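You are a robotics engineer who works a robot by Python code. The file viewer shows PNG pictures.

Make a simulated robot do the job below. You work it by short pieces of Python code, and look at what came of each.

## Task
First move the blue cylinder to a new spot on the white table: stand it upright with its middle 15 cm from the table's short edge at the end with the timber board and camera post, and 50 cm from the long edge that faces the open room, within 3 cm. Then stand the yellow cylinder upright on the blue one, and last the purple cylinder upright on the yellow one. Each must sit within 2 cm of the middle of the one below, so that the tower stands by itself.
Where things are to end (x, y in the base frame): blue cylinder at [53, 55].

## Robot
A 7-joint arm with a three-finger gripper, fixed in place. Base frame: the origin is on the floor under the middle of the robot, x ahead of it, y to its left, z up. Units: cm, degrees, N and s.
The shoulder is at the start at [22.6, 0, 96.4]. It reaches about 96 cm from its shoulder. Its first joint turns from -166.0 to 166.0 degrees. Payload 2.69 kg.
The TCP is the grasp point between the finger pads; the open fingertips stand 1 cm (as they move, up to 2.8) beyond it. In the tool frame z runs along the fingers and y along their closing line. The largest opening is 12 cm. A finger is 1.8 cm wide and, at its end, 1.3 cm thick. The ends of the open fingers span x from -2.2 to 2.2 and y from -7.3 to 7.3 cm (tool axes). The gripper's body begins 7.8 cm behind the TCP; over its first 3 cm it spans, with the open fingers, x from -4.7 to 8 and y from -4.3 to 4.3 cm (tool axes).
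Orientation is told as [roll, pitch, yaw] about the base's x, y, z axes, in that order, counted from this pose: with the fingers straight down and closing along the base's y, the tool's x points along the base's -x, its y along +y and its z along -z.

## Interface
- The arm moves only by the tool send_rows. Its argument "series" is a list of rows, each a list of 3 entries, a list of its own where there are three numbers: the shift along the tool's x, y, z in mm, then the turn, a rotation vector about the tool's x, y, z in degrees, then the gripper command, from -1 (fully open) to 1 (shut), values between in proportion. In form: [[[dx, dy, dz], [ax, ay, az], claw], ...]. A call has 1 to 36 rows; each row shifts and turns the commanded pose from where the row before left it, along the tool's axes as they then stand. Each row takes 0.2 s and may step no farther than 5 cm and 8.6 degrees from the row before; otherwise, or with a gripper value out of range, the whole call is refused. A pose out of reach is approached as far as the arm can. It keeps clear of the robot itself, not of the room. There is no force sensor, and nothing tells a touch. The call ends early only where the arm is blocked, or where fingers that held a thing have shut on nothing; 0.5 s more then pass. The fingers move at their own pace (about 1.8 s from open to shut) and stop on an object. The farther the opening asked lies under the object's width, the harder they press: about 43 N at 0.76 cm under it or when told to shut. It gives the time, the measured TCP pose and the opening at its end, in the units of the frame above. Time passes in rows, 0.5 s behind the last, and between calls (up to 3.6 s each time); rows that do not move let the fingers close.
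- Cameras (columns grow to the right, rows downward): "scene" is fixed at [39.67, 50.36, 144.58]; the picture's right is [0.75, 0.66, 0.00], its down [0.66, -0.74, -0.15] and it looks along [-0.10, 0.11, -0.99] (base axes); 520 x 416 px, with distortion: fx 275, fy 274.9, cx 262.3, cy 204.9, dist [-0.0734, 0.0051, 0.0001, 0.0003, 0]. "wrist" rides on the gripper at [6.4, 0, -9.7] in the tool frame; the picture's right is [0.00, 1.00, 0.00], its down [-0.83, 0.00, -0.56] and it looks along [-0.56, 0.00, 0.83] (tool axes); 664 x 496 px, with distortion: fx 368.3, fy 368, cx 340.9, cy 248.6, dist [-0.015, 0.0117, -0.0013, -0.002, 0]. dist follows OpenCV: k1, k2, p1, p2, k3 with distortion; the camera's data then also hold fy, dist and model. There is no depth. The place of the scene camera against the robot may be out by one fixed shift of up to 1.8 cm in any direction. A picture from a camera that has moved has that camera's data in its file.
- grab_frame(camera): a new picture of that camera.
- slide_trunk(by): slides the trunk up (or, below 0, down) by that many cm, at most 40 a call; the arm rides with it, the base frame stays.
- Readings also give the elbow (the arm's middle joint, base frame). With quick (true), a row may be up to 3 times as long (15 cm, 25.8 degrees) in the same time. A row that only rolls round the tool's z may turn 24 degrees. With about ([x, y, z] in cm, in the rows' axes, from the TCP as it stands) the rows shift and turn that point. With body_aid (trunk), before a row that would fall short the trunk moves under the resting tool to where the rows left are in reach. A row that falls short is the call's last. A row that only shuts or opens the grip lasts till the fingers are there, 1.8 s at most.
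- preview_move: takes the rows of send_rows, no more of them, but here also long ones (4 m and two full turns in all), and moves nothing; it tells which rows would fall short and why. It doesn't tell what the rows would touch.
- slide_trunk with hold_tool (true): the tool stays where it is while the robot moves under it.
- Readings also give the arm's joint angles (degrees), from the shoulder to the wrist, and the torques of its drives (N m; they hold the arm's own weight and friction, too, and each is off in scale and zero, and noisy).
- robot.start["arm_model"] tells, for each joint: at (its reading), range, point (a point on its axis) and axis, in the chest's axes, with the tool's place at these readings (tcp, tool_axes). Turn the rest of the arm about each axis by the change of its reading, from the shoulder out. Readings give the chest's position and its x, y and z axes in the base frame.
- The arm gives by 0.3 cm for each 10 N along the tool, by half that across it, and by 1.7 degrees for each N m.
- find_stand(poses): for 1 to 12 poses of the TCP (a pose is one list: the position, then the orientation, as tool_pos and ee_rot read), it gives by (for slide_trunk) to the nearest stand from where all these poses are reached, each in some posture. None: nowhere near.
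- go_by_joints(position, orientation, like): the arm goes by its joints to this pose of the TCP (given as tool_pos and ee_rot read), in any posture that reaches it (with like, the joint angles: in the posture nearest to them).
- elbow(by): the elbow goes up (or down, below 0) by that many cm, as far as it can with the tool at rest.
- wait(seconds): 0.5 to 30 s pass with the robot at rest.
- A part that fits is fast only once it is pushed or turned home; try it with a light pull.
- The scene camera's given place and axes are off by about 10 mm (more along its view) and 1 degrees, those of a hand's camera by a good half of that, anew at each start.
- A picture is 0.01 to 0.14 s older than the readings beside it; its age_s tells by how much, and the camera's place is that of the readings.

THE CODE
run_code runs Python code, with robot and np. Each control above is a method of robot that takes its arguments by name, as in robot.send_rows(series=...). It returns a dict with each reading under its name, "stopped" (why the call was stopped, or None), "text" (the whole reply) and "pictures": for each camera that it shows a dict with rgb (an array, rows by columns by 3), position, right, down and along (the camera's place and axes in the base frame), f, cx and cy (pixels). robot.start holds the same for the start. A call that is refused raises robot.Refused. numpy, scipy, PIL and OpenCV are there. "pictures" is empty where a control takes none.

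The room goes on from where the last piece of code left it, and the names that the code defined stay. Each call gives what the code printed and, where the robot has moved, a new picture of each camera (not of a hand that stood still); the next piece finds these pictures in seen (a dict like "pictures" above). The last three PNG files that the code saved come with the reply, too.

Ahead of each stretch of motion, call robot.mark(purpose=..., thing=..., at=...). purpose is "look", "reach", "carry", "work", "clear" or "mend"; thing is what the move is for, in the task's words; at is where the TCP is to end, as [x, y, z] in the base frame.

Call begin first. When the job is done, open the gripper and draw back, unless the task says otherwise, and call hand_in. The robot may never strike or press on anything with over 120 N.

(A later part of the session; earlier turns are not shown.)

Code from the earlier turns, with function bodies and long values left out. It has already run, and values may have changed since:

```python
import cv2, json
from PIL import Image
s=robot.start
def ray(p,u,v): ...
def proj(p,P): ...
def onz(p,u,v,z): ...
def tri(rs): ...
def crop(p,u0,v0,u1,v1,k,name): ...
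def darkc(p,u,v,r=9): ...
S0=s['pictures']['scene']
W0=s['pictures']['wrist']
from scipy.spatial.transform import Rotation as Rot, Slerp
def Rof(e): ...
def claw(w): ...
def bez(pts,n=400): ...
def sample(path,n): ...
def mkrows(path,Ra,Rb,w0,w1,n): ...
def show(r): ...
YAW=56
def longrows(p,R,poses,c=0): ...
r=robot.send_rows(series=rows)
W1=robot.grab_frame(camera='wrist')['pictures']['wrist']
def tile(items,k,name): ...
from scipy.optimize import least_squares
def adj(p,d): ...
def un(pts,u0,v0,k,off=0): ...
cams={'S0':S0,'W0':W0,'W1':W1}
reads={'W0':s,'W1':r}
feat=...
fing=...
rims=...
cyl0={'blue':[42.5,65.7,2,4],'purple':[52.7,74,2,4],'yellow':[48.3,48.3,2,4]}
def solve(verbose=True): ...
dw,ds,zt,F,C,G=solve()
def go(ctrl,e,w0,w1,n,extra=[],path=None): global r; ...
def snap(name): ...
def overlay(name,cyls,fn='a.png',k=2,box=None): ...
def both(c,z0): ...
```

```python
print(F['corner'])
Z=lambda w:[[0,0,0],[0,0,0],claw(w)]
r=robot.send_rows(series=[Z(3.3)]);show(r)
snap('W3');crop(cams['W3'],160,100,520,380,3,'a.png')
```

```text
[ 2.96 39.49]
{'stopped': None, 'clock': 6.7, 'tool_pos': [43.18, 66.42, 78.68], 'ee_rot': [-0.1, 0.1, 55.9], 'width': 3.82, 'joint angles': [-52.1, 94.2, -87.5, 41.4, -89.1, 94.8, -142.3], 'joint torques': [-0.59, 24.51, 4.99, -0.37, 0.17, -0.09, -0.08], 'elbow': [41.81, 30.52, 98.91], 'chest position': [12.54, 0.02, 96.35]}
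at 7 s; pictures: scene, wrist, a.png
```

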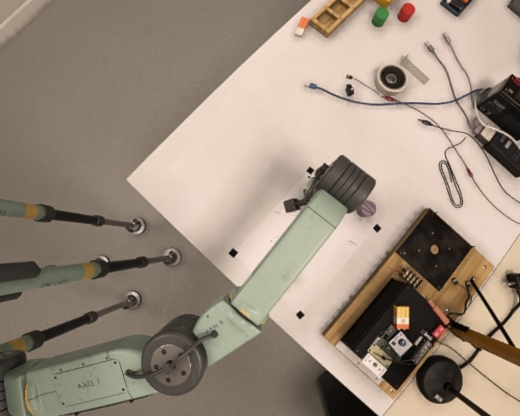

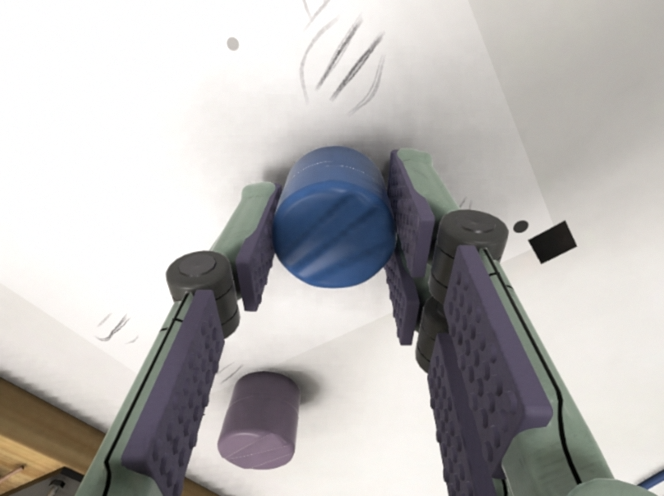

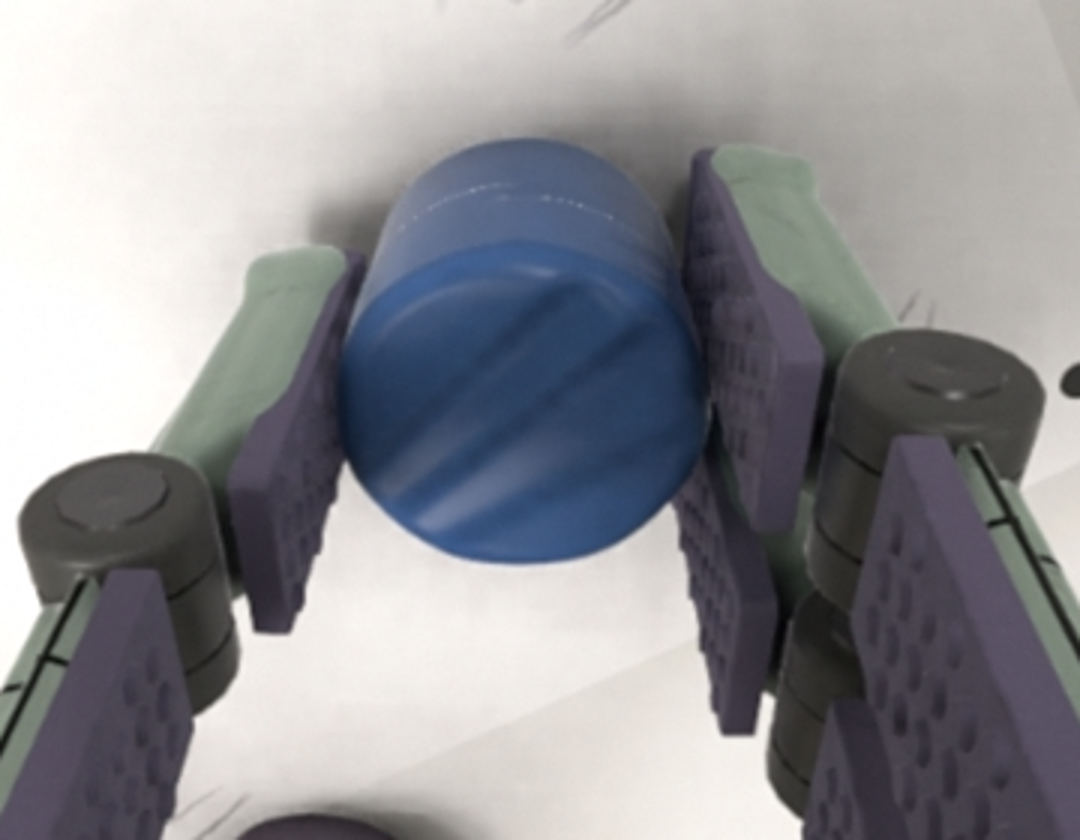

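```python
robot.mark(purpose='carry',thing='blue cylinder',at=[53,54.9,78.6])
go([[43.2,66.3,84.5],[53,54.9,85.5],[53,54.9,81.5],[53,54.9,78.6]],[0,0,YAW],3.3,3.3,12)
snap('W4');crop(cams['W4'],160,100,520,380,3,'a.png')
```

```text
{'stopped': None, 'clock': 9.5, 'tool_pos': [53.18, 54.73, 78.59], 'ee_rot': [-0.1, -0.2, 56.0], 'width': 3.82, 'joint angles': [-25.6, 93.8, -86.2, 70.4, -87.8, 94.7, -139.7], 'joint torques': [-1.36, 20.68, 7.11, -0.98, 0.08, -0.24, -0.16], 'elbow': [53.6, 18.35, 99.18], 'chest position': [12.54, 0.01, 96.35]}
at 10 s; pictures: scene, wrist, a.png
```

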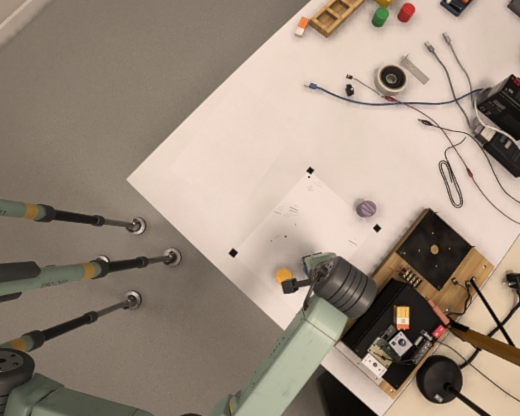

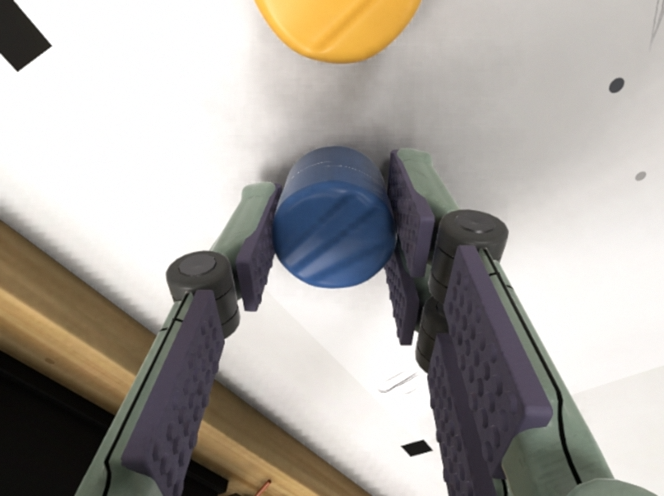

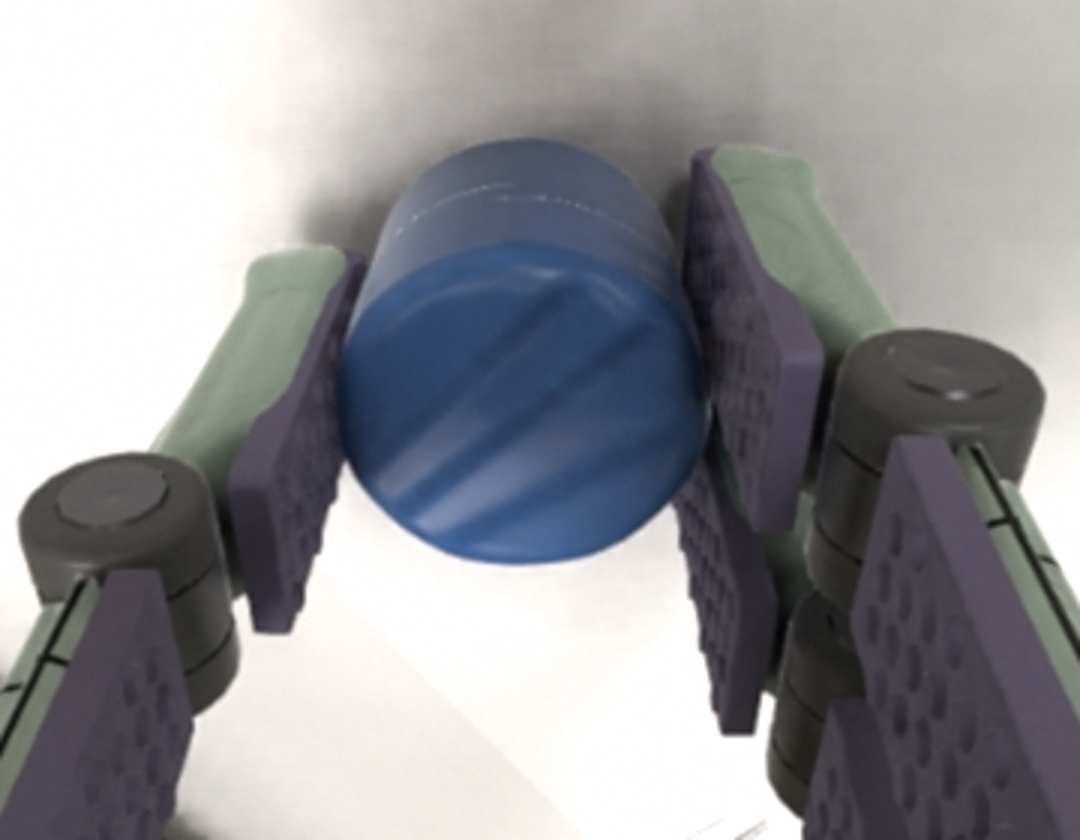

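```python
W2,W3,W4=cams['W2'],cams['W3'],cams['W4']
feat['m3']['W2']=darkc(W2,185,411,20) if False else (184.8,411)
feat['m3']['W4']=(416,447.8)
feat['d2']['W2']=darkc(W2,232,43,10);feat['d2']['W4']=darkc(W4,640,176,9)
feat['d1']['W4']=darkc(W4,616,85,12);feat['d3']['W3']=darkc(W3,520,226,8)
feat['m4']={'S0':darkc(S0,310,170,5),'W3':(552.5,242)}
h=lambda pts:un(pts,0,0,2)
rims+= [('blue','W2',1,h([(534,468),(783,468),(658,576),(658,359)])),('blue','W2',0,h([(660,292)])),
        ('purple','W2',1,h([(436,890),(520,938),(460,924),(575,926)])),('purple','W2',0,h([(535,742),(485,755),(585,757)]))]
im=W4['rgb'].astype(int);m=((im[...,0]-im[...,2])>70)[:90]
pts=[(u,np.nonzero(m[:,u])[0].max()+.5) for u in range(262,416,14)]
rims+=[('yellow','W4',1,pts)]
dw,ds,zt,F,C,G=solve()
overlay('W4',both(C['yellow'],zt))
```

```text
rms 0.6790120614689832 max 2.3326738280779296
dw [ 0.16 -0.06  0.16  0.05  0.58 -0.36] [0.03 0.1  0.18 0.07 0.08 0.08]
ds [ 0.48  0.3   1.37 -0.02  0.23 -0.65]
zt 75.10642455573166 0.19931007975207463
{'blue': array([43.07, 66.27,  1.93,  3.3 ]), 'purple': array([53.04, 74.58,  1.87,  3.39]), 'yellow': array([48.94, 48.93,  1.94,  3.24])}
{'blue': array([0.05, 0.06, 0.02, 0.09]), 'purple': array([0.06, 0.08, 0.04, 0.07]), 'yellow': array([0.06, 0.06, 0.04, 0.1 ])}
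{'W0': array([0.96, 0.04]), 'W1': array([2.11, 0.04])}
at 10 s; pictures: a.png
```

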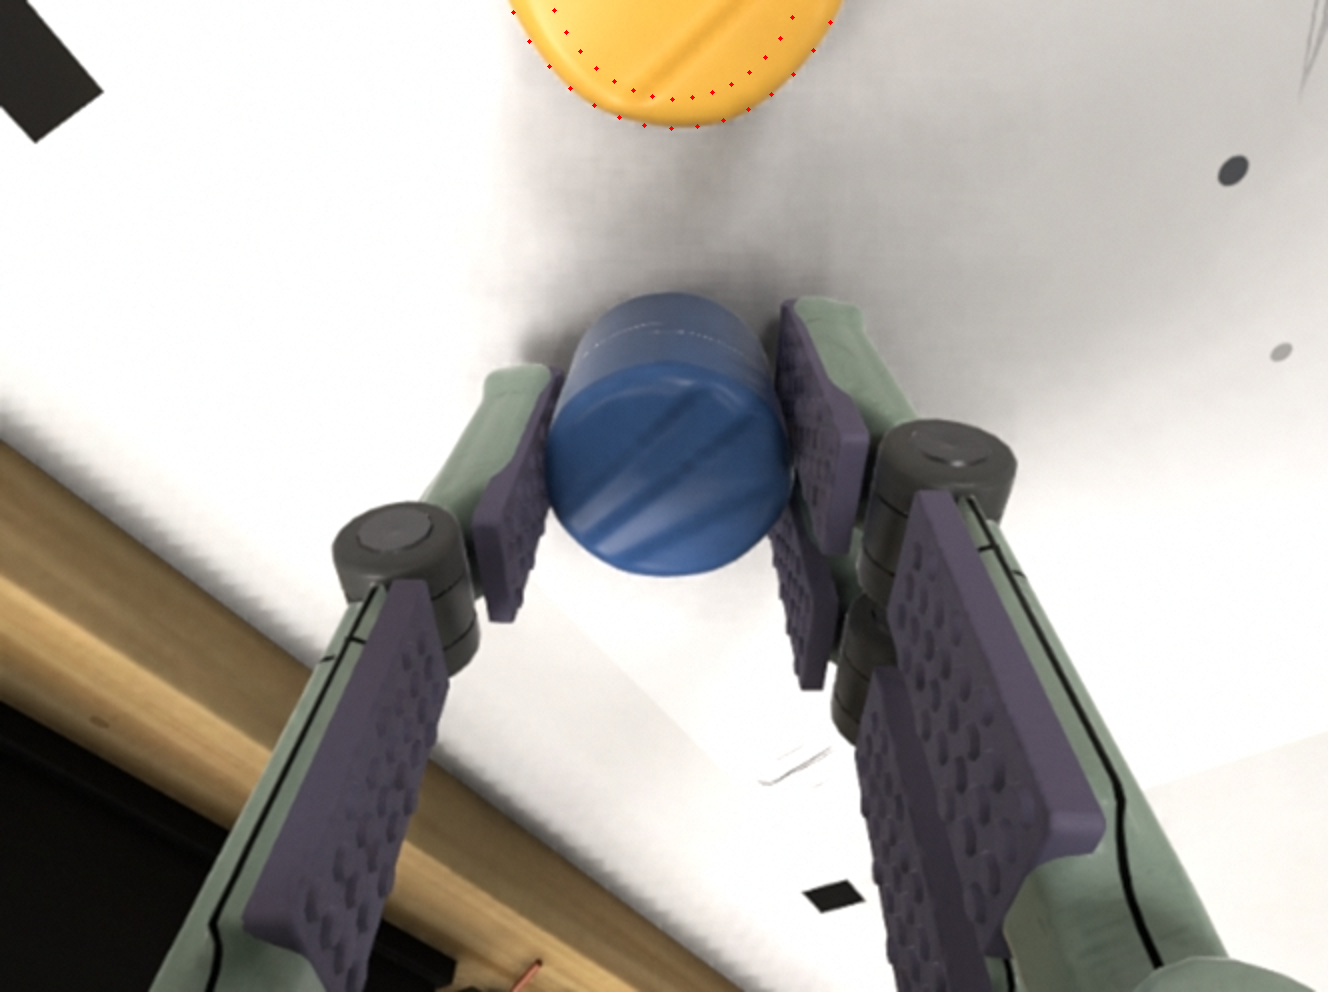

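```python
blue_tcp=np.array(r['tool_pos'])
robot.mark(purpose='clear',thing='blue cylinder',at=[51.6,52.6,82.5])
p=np.array(r['tool_pos']);R=Rof(r['ee_rot'])
rows=[Z(7)]+mkrows(bez([p,p+[0,0,3.9],[51.6,52.6,82.5]]),R,Rof([0,0,YAW]),7,7,4)
r=robot.send_rows(series=rows);show(r)
snap('W5')
robot.mark(purpose='reach',thing='yellow cylinder',at=[48.94,48.93,78.6])
go([[48.94,48.93,82.5],[48.94,48.93,78.6]],[0,0,YAW],7,7,5)
snap('W6')
overlay('W5',both(C['yellow'],zt)+both([*blue_tcp[:2],1.93,3.3],zt),'a.png')
overlay('W6',both(C['yellow'],zt)+both([*blue_tcp[:2],1.93,3.3],zt),'b.png')
```

```text
{'stopped': None, 'clock': 11.5, 'tool_pos': [51.46, 52.68, 82.5], 'ee_rot': [-0.1, -0.3, 56.1], 'width': 7.02, 'joint angles': [-22.4, 96.7, -83.7, 77.2, -85.1, 97.4, -135.7], 'joint torques': [-1.2, 20.61, 8.44, -1.71, 0.27, -0.15, -0.13], 'elbow': [54.23, 16.68, 100.77], 'chest position': [12.54, 0.02, 96.34]}
{'stopped': None, 'clock': 12.8, 'tool_pos': [48.81, 48.81, 78.57], 'ee_rot': [0.1, 0.3, 55.9], 'width': 7.02, 'joint angles': [-16.6, 92.7, -84.5, 90.1, -87.0, 95.6, -128.8], 'joint torques': [-0.97, 19.14, 8.89, -1.56, 0.18, -0.14, -0.13], 'elbow': [55.99, 14.02, 98.61], 'chest position': [12.54, 0.02, 96.39]}
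at 13 s; pictures: scene, wrist, a.png, b.png
```

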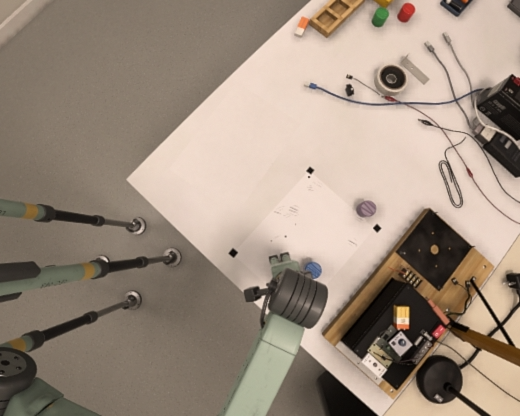

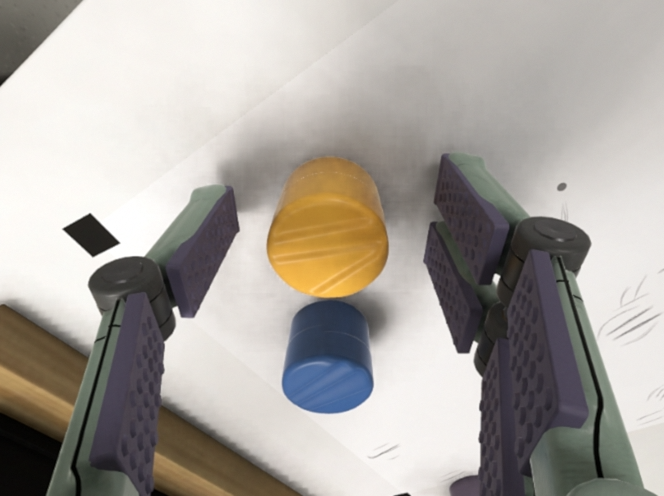

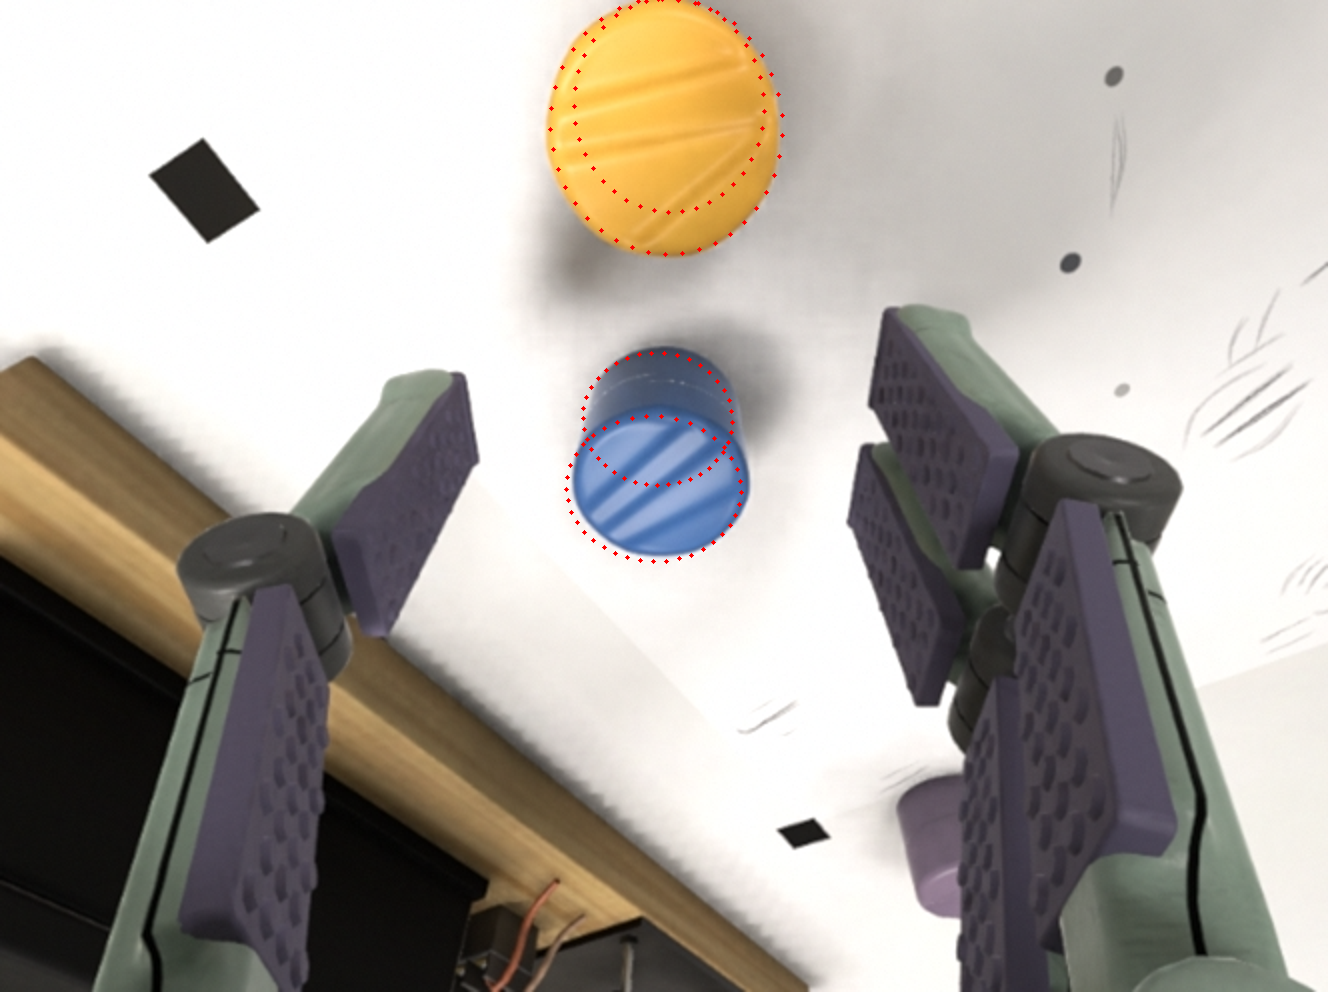

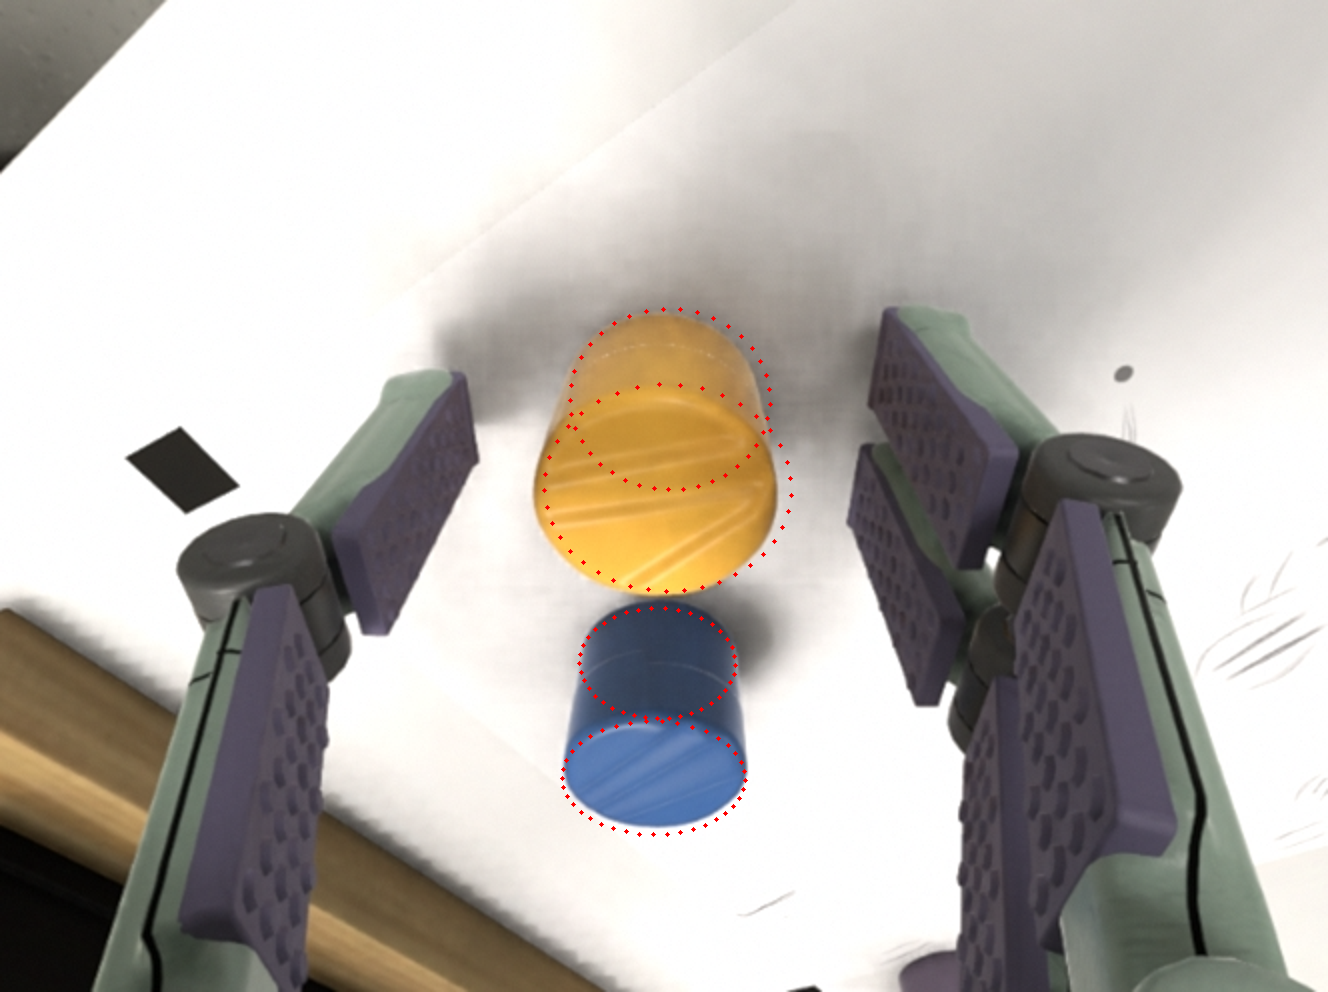

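```python
r=robot.send_rows(series=[Z(3.3)]);show(r)
snap('W7')
W5,W6,W7=cams['W5'],cams['W6'],cams['W7']
feat['m2']['W5']=h([(205,191)])[0];feat['m2']['W6']=h([(183,471)])[0]
feat['m3']['W5']=h([(804,833)])[0]
feat['d1']['W5']=darkc(W5,535,131,9);feat['d2']['W5']=darkc(W5,561,194,7);feat['d4']['W5']=darkc(W5,557,38,9);feat['d4']['W6']=darkc(W6,561,186,8)
cyl0['blue2']=[53,54.6,1.93,3.3]
rims+=[('blue2','W5',1,h([(573,483),(750,483),(661,556),(661,409)])),('blue2','W5',0,h([(663,346)])),
       ('blue2','W6',1,h([(564,772),(747,772),(655,827)])),('blue2','W6',0,h([(659,600)])),
       ('yellow','W5',1,h([(546,130),(780,130),(668,257)])),
       ('yellow','W6',1,h([(533,490),(778,490),(658,596)])),('yellow','W6',0,h([(660,312)]))]
dw,ds,zt,F,C,G=solve()
crop(W7,230,130,440,430,4,'a.png')
```

```text
{'stopped': None, 'clock': 14.2, 'tool_pos': [48.81, 48.81, 78.59], 'ee_rot': [0.1, 0.3, 55.9], 'width': 3.89, 'joint angles': [-16.7, 92.8, -84.5, 90.1, -87.0, 95.6, -128.8], 'joint torques': [-1.06, 19.14, 8.71, -0.78, 0.19, -0.11, -0.09], 'elbow': [55.99, 14.02, 98.61], 'chest position': [12.54, 0.02, 96.39]}
rms 0.8028002339176479 max 3.0035897310469863
dw [ 0.17 -0.07  0.27 -0.08  0.55 -0.56] [0.03 0.1  0.18 0.06 0.08 0.08]
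ds [ 0.39  0.11  1.29 -0.23  0.35 -0.84]
zt 74.99832426924253 0.19744435146057682
{'blue': array([43.13, 66.34,  1.94,  3.29]), 'purple': array([53.12, 74.71,  1.87,  3.41]), 'yellow': array([49.04, 48.96,  1.91,  3.38]), 'blue2': array([53.03, 54.72,  1.94,  3.27])}
{'blue': array([0.05, 0.06, 0.02, 0.09]), 'purple': array([0.06, 0.08, 0.04, 0.06]), 'yellow': array([0.05, 0.05, 0.02, 0.06]), 'blue2': array([0.06, 0.08, 0.04, 0.08])}
{'W0': array([ 0.95, -0.02]), 'W1': array([ 2.08, -0.  ])}
at 14 s; pictures: scene, wrist, a.png
```

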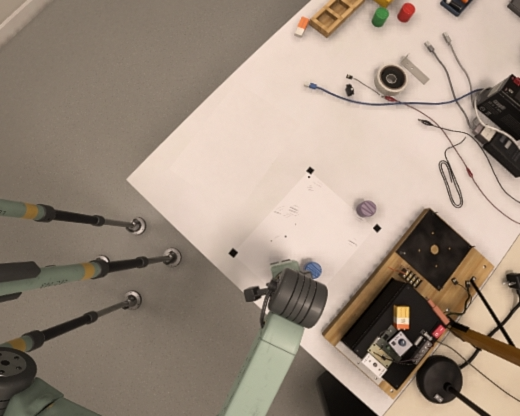

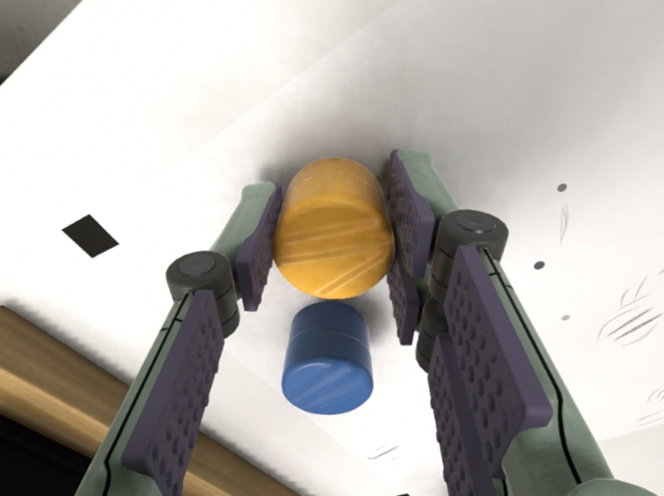

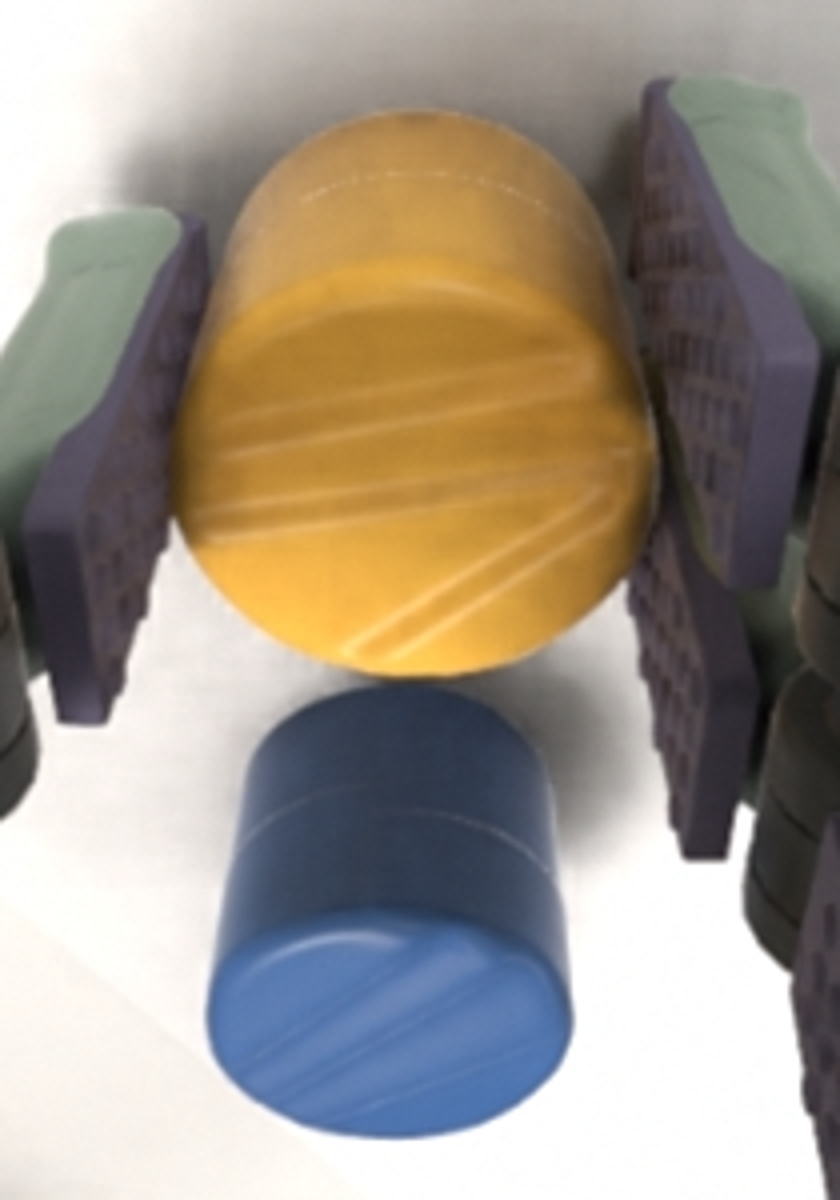

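```python
def fitxy(cam,top,bot,z0,hh,x0,rad=1.93):
    A=adj(cams[cam],dw)
    P=np.array([onz(A,*q,z0+hh)[:2] for q in top]+[onz(A,*q,z0)[:2] for q in bot])
    so=least_squares(lambda c:np.linalg.norm(P-c,axis=1)-rad,x0);print(so.x,so.fun);return so.x
u7=lambda p:un(p,230,130,4)
cy=fitxy('W7',u7([(171,470),(660,470),(420,676)]),u7([(420,110)]),zt,3.33,[49,49])
cb=fitxy('W7',u7([(207,1020),(574,1020),(390,1139)]),u7([(400,682)]),zt,3.3,[53,55])
p=np.array(r['tool_pos']);q=p+[*(cb-cy),3.4];print(q)
assert np.linalg.norm(q[:2]-[53,54.7])<0.6
robot.mark(purpose='carry',thing='yellow cylinder',at=q.round(2).tolist())
go([p+[0,0,5],p+[0,0,6.8],q+[0,0,3.4],q+[0,0,2.6],q],r['ee_rot'],3.3,3.3,12)
snap('W8');crop(cams['W8'],230,90,440,330,4,'a.png')
```

```text
[49.04 49.09] [-0. -0.  0.  0.]
[53.09 54.7 ] [0.   0.   0.04 0.04]
[52.86 54.42 81.99]
{'stopped': None, 'clock': 17.0, 'tool_pos': [53.16, 54.57, 82.18], 'ee_rot': [0.1, 0.2, 55.9], 'width': 3.89, 'joint angles': [-25.9, 96.1, -84.0, 69.3, -86.2, 97.9, -140.1], 'joint torques': [-0.73, 18.97, 6.42, -0.71, 0.03, -0.28, -0.06], 'elbow': [53.25, 18.63, 100.49], 'chest position': [12.59, -0.05, 96.38]}
at 17 s; pictures: scene, wrist, a.png
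```

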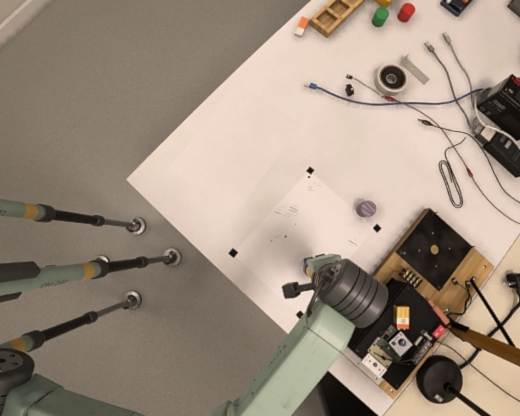

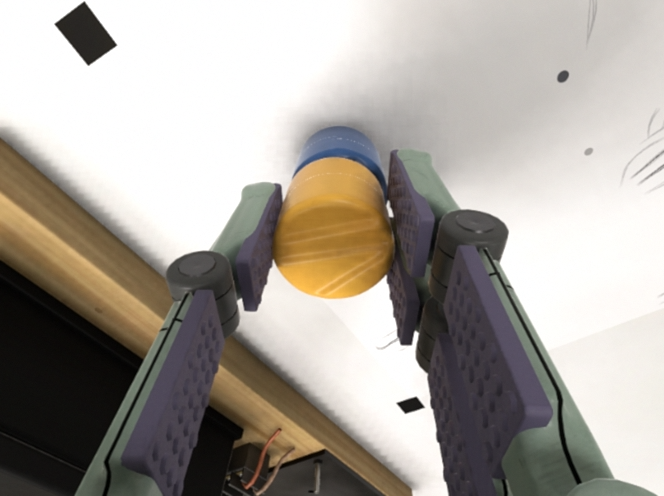

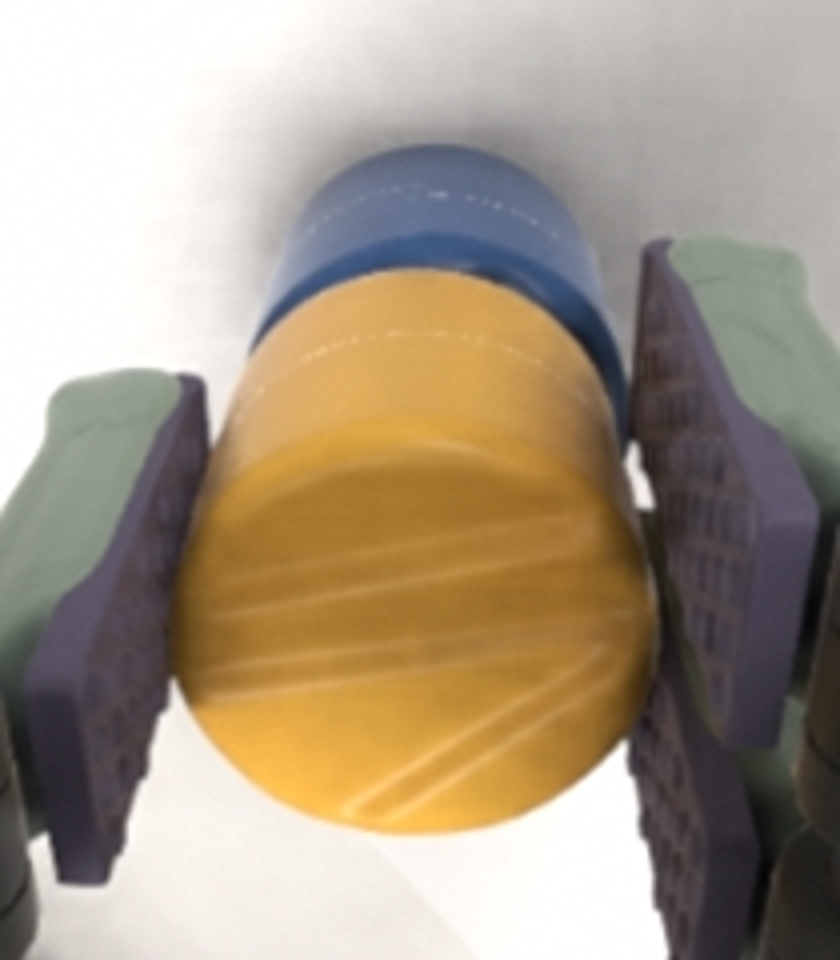

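```python
W8=cams['W8']
def blob(p,u,v,rr,th=90):
    g=p['rgb'].astype(float).mean(2);v0=max(v-rr,0);w=g[v0:v+rr+1,u-rr:u+rr+1]<th
    yy,xx=np.nonzero(w);return xx.mean()+u-rr,yy.mean()+v0
def shift(cam,obs):
    A=adj(cams[cam],dw)
    so=least_squares(lambda d:np.concatenate([proj(A,np.r_[F[k],zt]-d)[0]-uv for k,uv in obs.items()]),np.zeros(3))
    print(cam,'tcp',np.array(reads[cam]['tool_pos'])+so.x,so.fun);return so.x
shift('W7',{'m2':blob(W7,90,235,29,60),'d1':darkc(W7,539,265,8),'d2':darkc(W7,565,318,7),'d4':darkc(W7,562,187,8)})
shift('W8',{'m2':blob(W8,86,33,40),'d1':darkc(W8,563,76,10),'d2':darkc(W8,588,151,8),'m3':blob(W8,410,405,15,60)})
u8=lambda p:un(p,230,90,4)
fitxy('W8',[],u8([(440,143),(345,175),(535,175),(305,218),(578,228)]),zt,3.3,[53,55])
fitxy('W8',u8([(171,628),(660,628),(420,835)]),u8([(420,269)]),zt+3.55,3.33,[53,55])
```

```text
W7 tcp [48.68 48.82 78.65] [ 0.   -0.11  0.94 -0.22  1.31  0.31 -1.86  0.06]
W8 tcp [53.24 54.49 82.34] [-0.28 -0.05 -0.38 -0.04  0.09  0.4   1.11 -0.47]
[52.86 54.82] [ 0.04 -0.    0.01 -0.04 -0.05]
[53.07 54.82] [-0.01 -0.01 -0.01 -0.01]
at 17 s; pictures: none, as the robot has not moved
```

```python
TH=27;EP=[0,-TH,YAW];RP=Rof(EP);az=RP[:,2]
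def pgrasp(c): return np.r_[c[:2],zt+2.4]-1.74*az
gp=pgrasp(C['purple']);pre=gp-5.5*az;print(gp,pre)
p=np.array(r['tool_pos']);R=Rof(r['ee_rot']);yel_tcp=p.copy()
up=p+[0,0,4.8]
print(robot.preview_move(series=longrows(p,R,[[*up,0,0,YAW],[*pre,*EP],[*gp,*EP],[*(gp+[0,-1,4]),*EP],[53,66,89,*EP],[52.6,54.1,89,*EP],[52.6,54.1,86,*EP]]))['text'])
robot.mark(purpose='clear',thing='yellow cylinder',at=up.round(2).tolist())
r=robot.send_rows(series=[Z(7)]+mkrows(bez([p,up]),R,R,7,7,3));show(r)
snap('W9')
robot.mark(purpose='reach',thing='purple cylinder',at=gp.round(2).tolist())
go([up+[-0.5,4,2.5],pre-5*az,pre],EP,7,7,10)
snap('W10')
overlay('W9',both([53.07,54.8,1.93,3.3],zt+3.6),'a.png')
overlay('W10',both(C['purple'],zt),'b.png')
```

```text
[52.68 74.06 78.95] [51.28 71.99 83.85]
every row is in reach
{'stopped': None, 'clock': 18.8, 'tool_pos': [53.05, 54.43, 86.87], 'ee_rot': [0.1, 0.2, 55.9], 'width': 6.97, 'joint angles': [-26.8, 99.7, -81.9, 66.8, -83.9, 101.3, -141.0], 'joint torques': [-1.36, 21.17, 7.17, -1.31, 0.16, -0.09, -0.02], 'elbow': [52.8, 19.08, 102.86], 'chest position': [12.59, -0.05, 96.36]}
{'stopped': None, 'clock': 21.2, 'tool_pos': [51.28, 72.11, 83.71], 'ee_rot': [-0.2, -26.7, 55.8], 'width': 6.97, 'joint angles': [-44.2, 97.5, -89.3, 51.9, -102.2, 75.1, -137.9], 'joint torques': [-0.4, 24.21, 6.73, -1.19, -0.29, -0.72, -0.06], 'elbow': [45.76, 27.23, 101.42], 'chest position': [12.6, -0.04, 96.37]}
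at 21 s; pictures: scene, wrist, a.png, b.png
```

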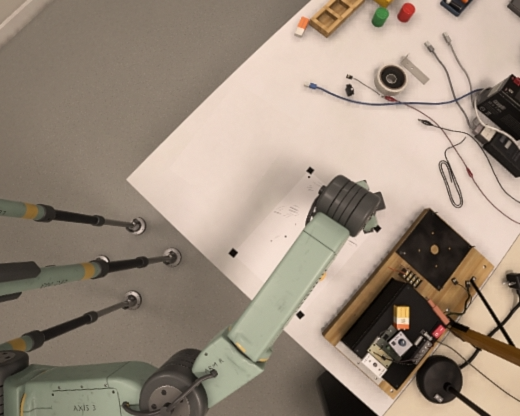

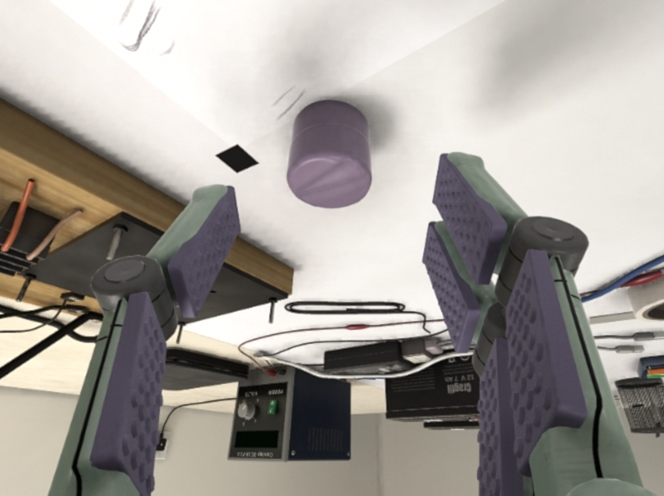

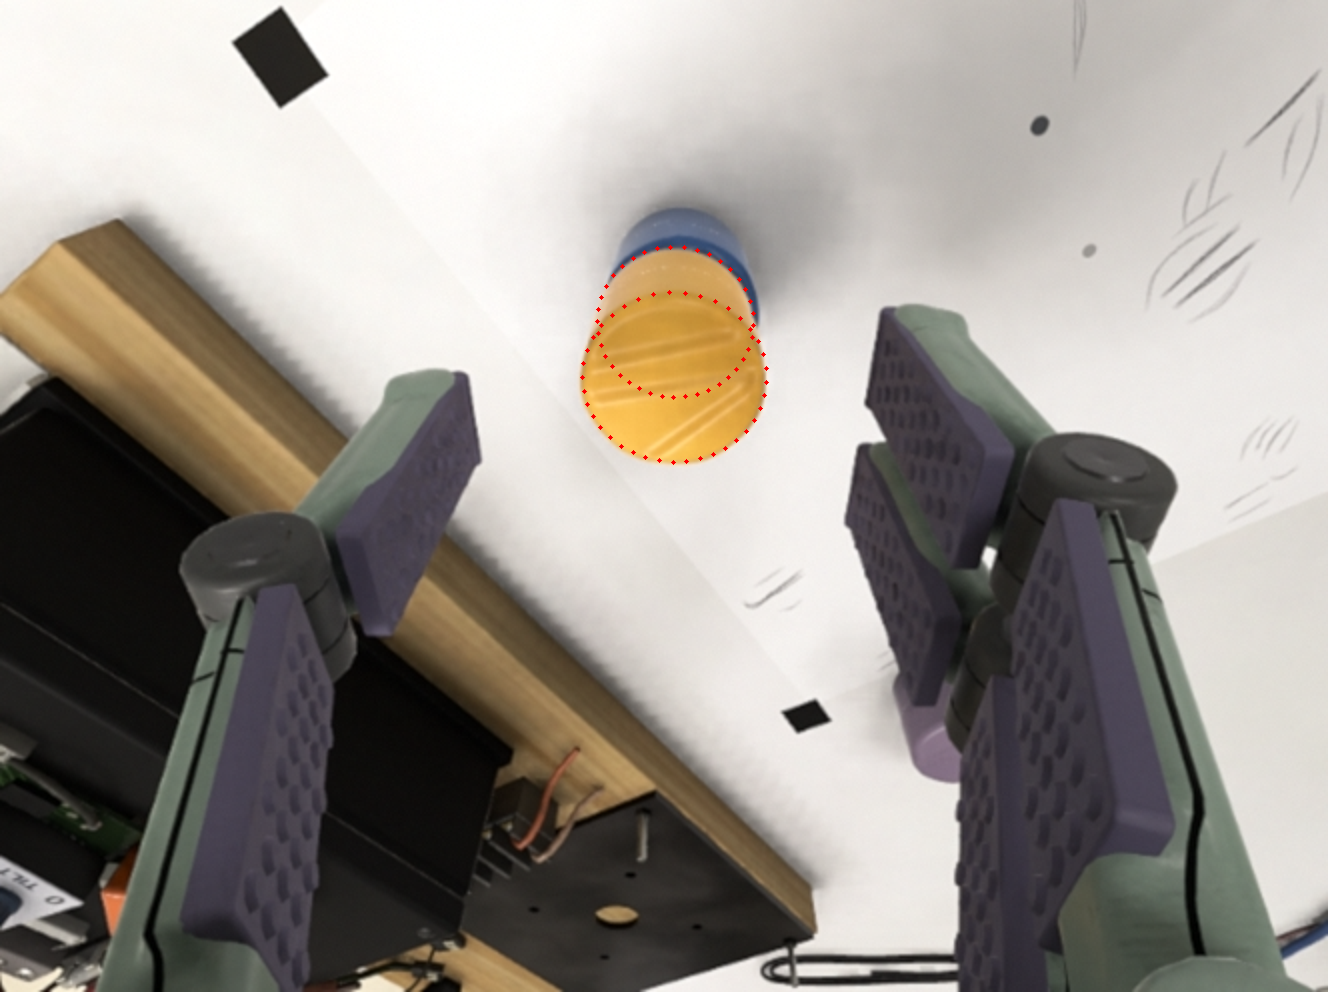

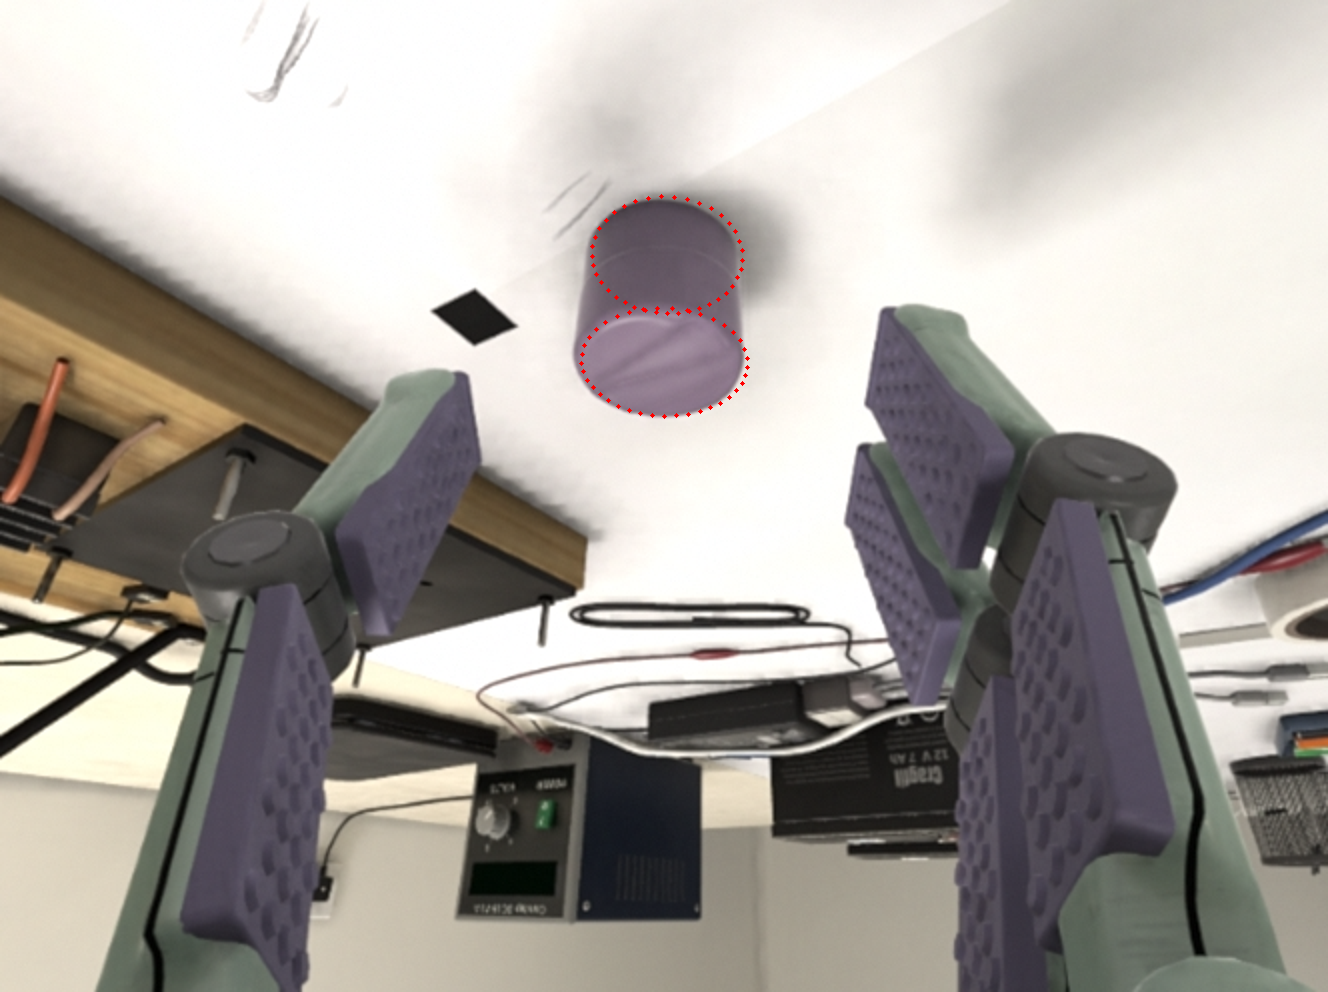

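```python
gp=pgrasp(np.array([53.17,74.66]))
go([gp],EP,7,7,5)
snap('W11');overlay('W11',both(C['purple'],zt),'a.png',3,(160,100,520,380))
```

```text
{'stopped': None, 'clock': 22.6, 'tool_pos': [52.7, 74.01, 78.94], 'ee_rot': [0.1, -27.3, 56.0], 'width': 6.97, 'joint angles': [-48.1, 93.4, -90.8, 43.0, -103.3, 69.9, -142.2], 'joint torques': [-0.49, 26.38, 4.6, -0.76, -0.39, -0.85, -0.03], 'elbow': [43.86, 29.12, 98.3], 'chest position': [12.6, -0.04, 96.36]}
at 23 s; pictures: scene, wrist, a.png
```

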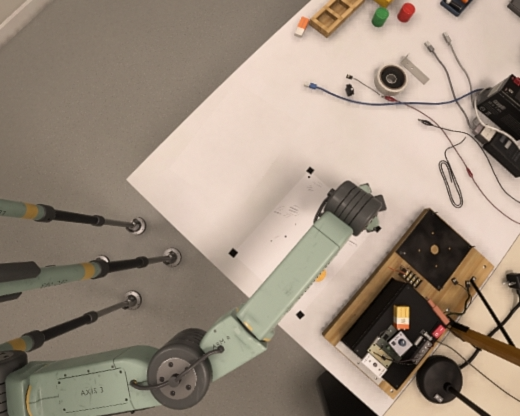

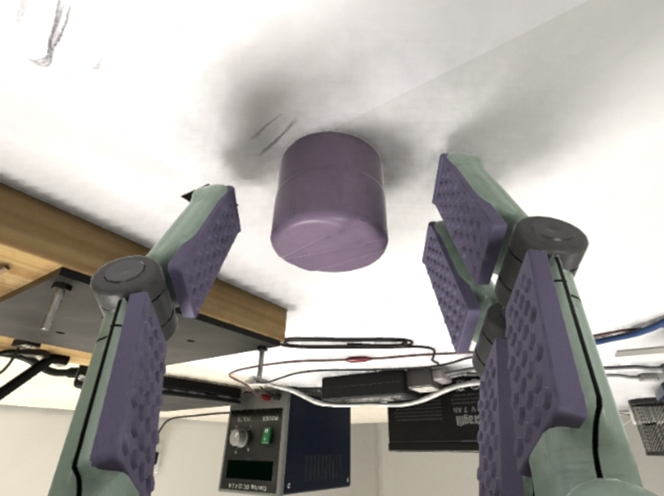

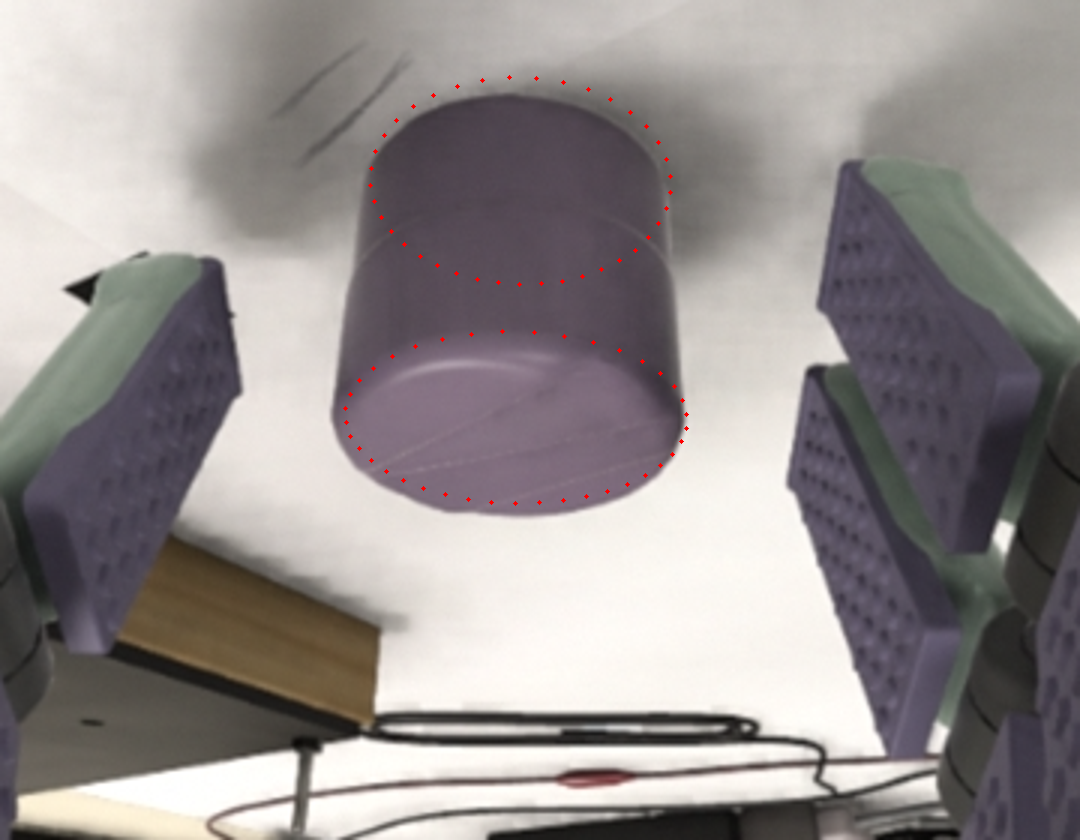

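```python
r=robot.send_rows(series=[Z(3.3)]);show(r)
snap('W12');overlay('W12',both(C['purple'],zt),'a.png',3,(160,100,520,380))
```

```text
{'stopped': None, 'clock': 24.0, 'tool_pos': [52.7, 73.99, 78.96], 'ee_rot': [0.6, -27.3, 55.7], 'width': 3.89, 'joint angles': [-47.7, 93.3, -90.7, 43.7, -103.2, 69.6, -141.9], 'joint torques': [-0.71, 25.57, 5.55, -0.6, -0.26, -0.72, -0.07], 'elbow': [44.28, 29.03, 98.66], 'chest position': [12.6, -0.04, 96.36]}
at 24 s; pictures: scene, wrist, a.png
```

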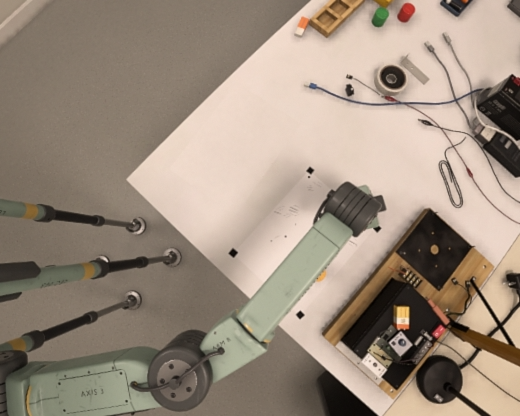

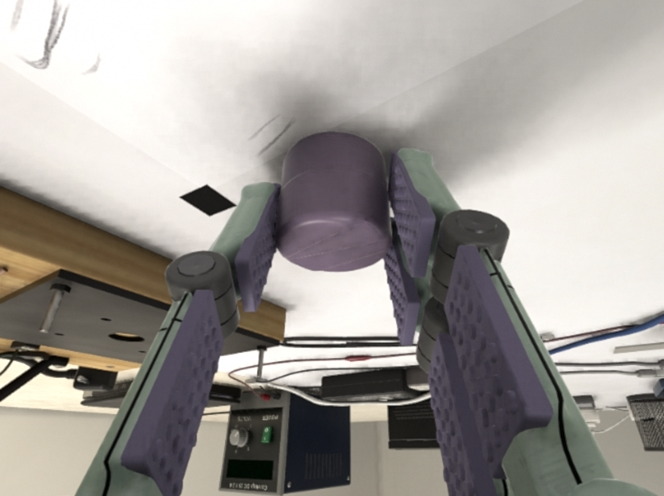

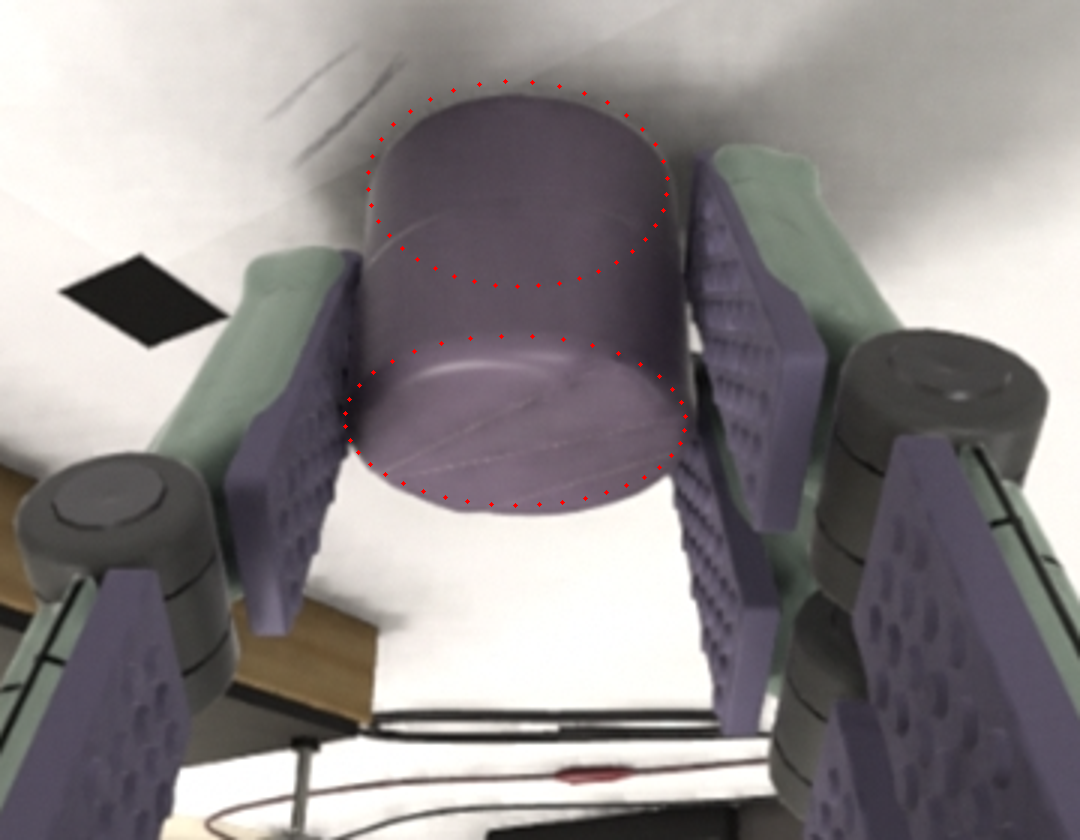

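```python
p=np.array(r['tool_pos']);pp=p.copy();q=p+[-0.1,-19.93,7.1];EP2=[0.3,-27.3,55.8]
robot.mark(purpose='carry',thing='purple cylinder',at=q.round(2).tolist())
go([p+[0,-0.5,7],p+[0,-5,12],q+[0,1,5],q+[0,0,3.5],q+[0,0,1.2]],EP2,3.3,3.3,14)
snap('W13')
d=np.array(r['tool_pos'])-pp
overlay('W13',both(C['purple']+[d[0],d[1],0,0],zt+d[2])+both([53.07,54.8,1.93,3.3],zt+3.6)+both(C['blue2'],zt),'a.png',4,(220,0,450,290))
```

```text
{'stopped': None, 'clock': 27.2, 'tool_pos': [52.62, 53.98, 87.34], 'ee_rot': [0.2, -26.8, 56.0], 'width': 3.89, 'joint angles': [-11.6, 101.2, -82.3, 98.1, -99.8, 80.3, -124.1], 'joint torques': [-0.41, 17.6, 9.6, -2.02, -0.5, -0.62, -0.05], 'elbow': [56.26, 10.42, 103.67], 'chest position': [12.61, -0.04, 96.36]}
at 27 s; pictures: scene, wrist, a.png
```

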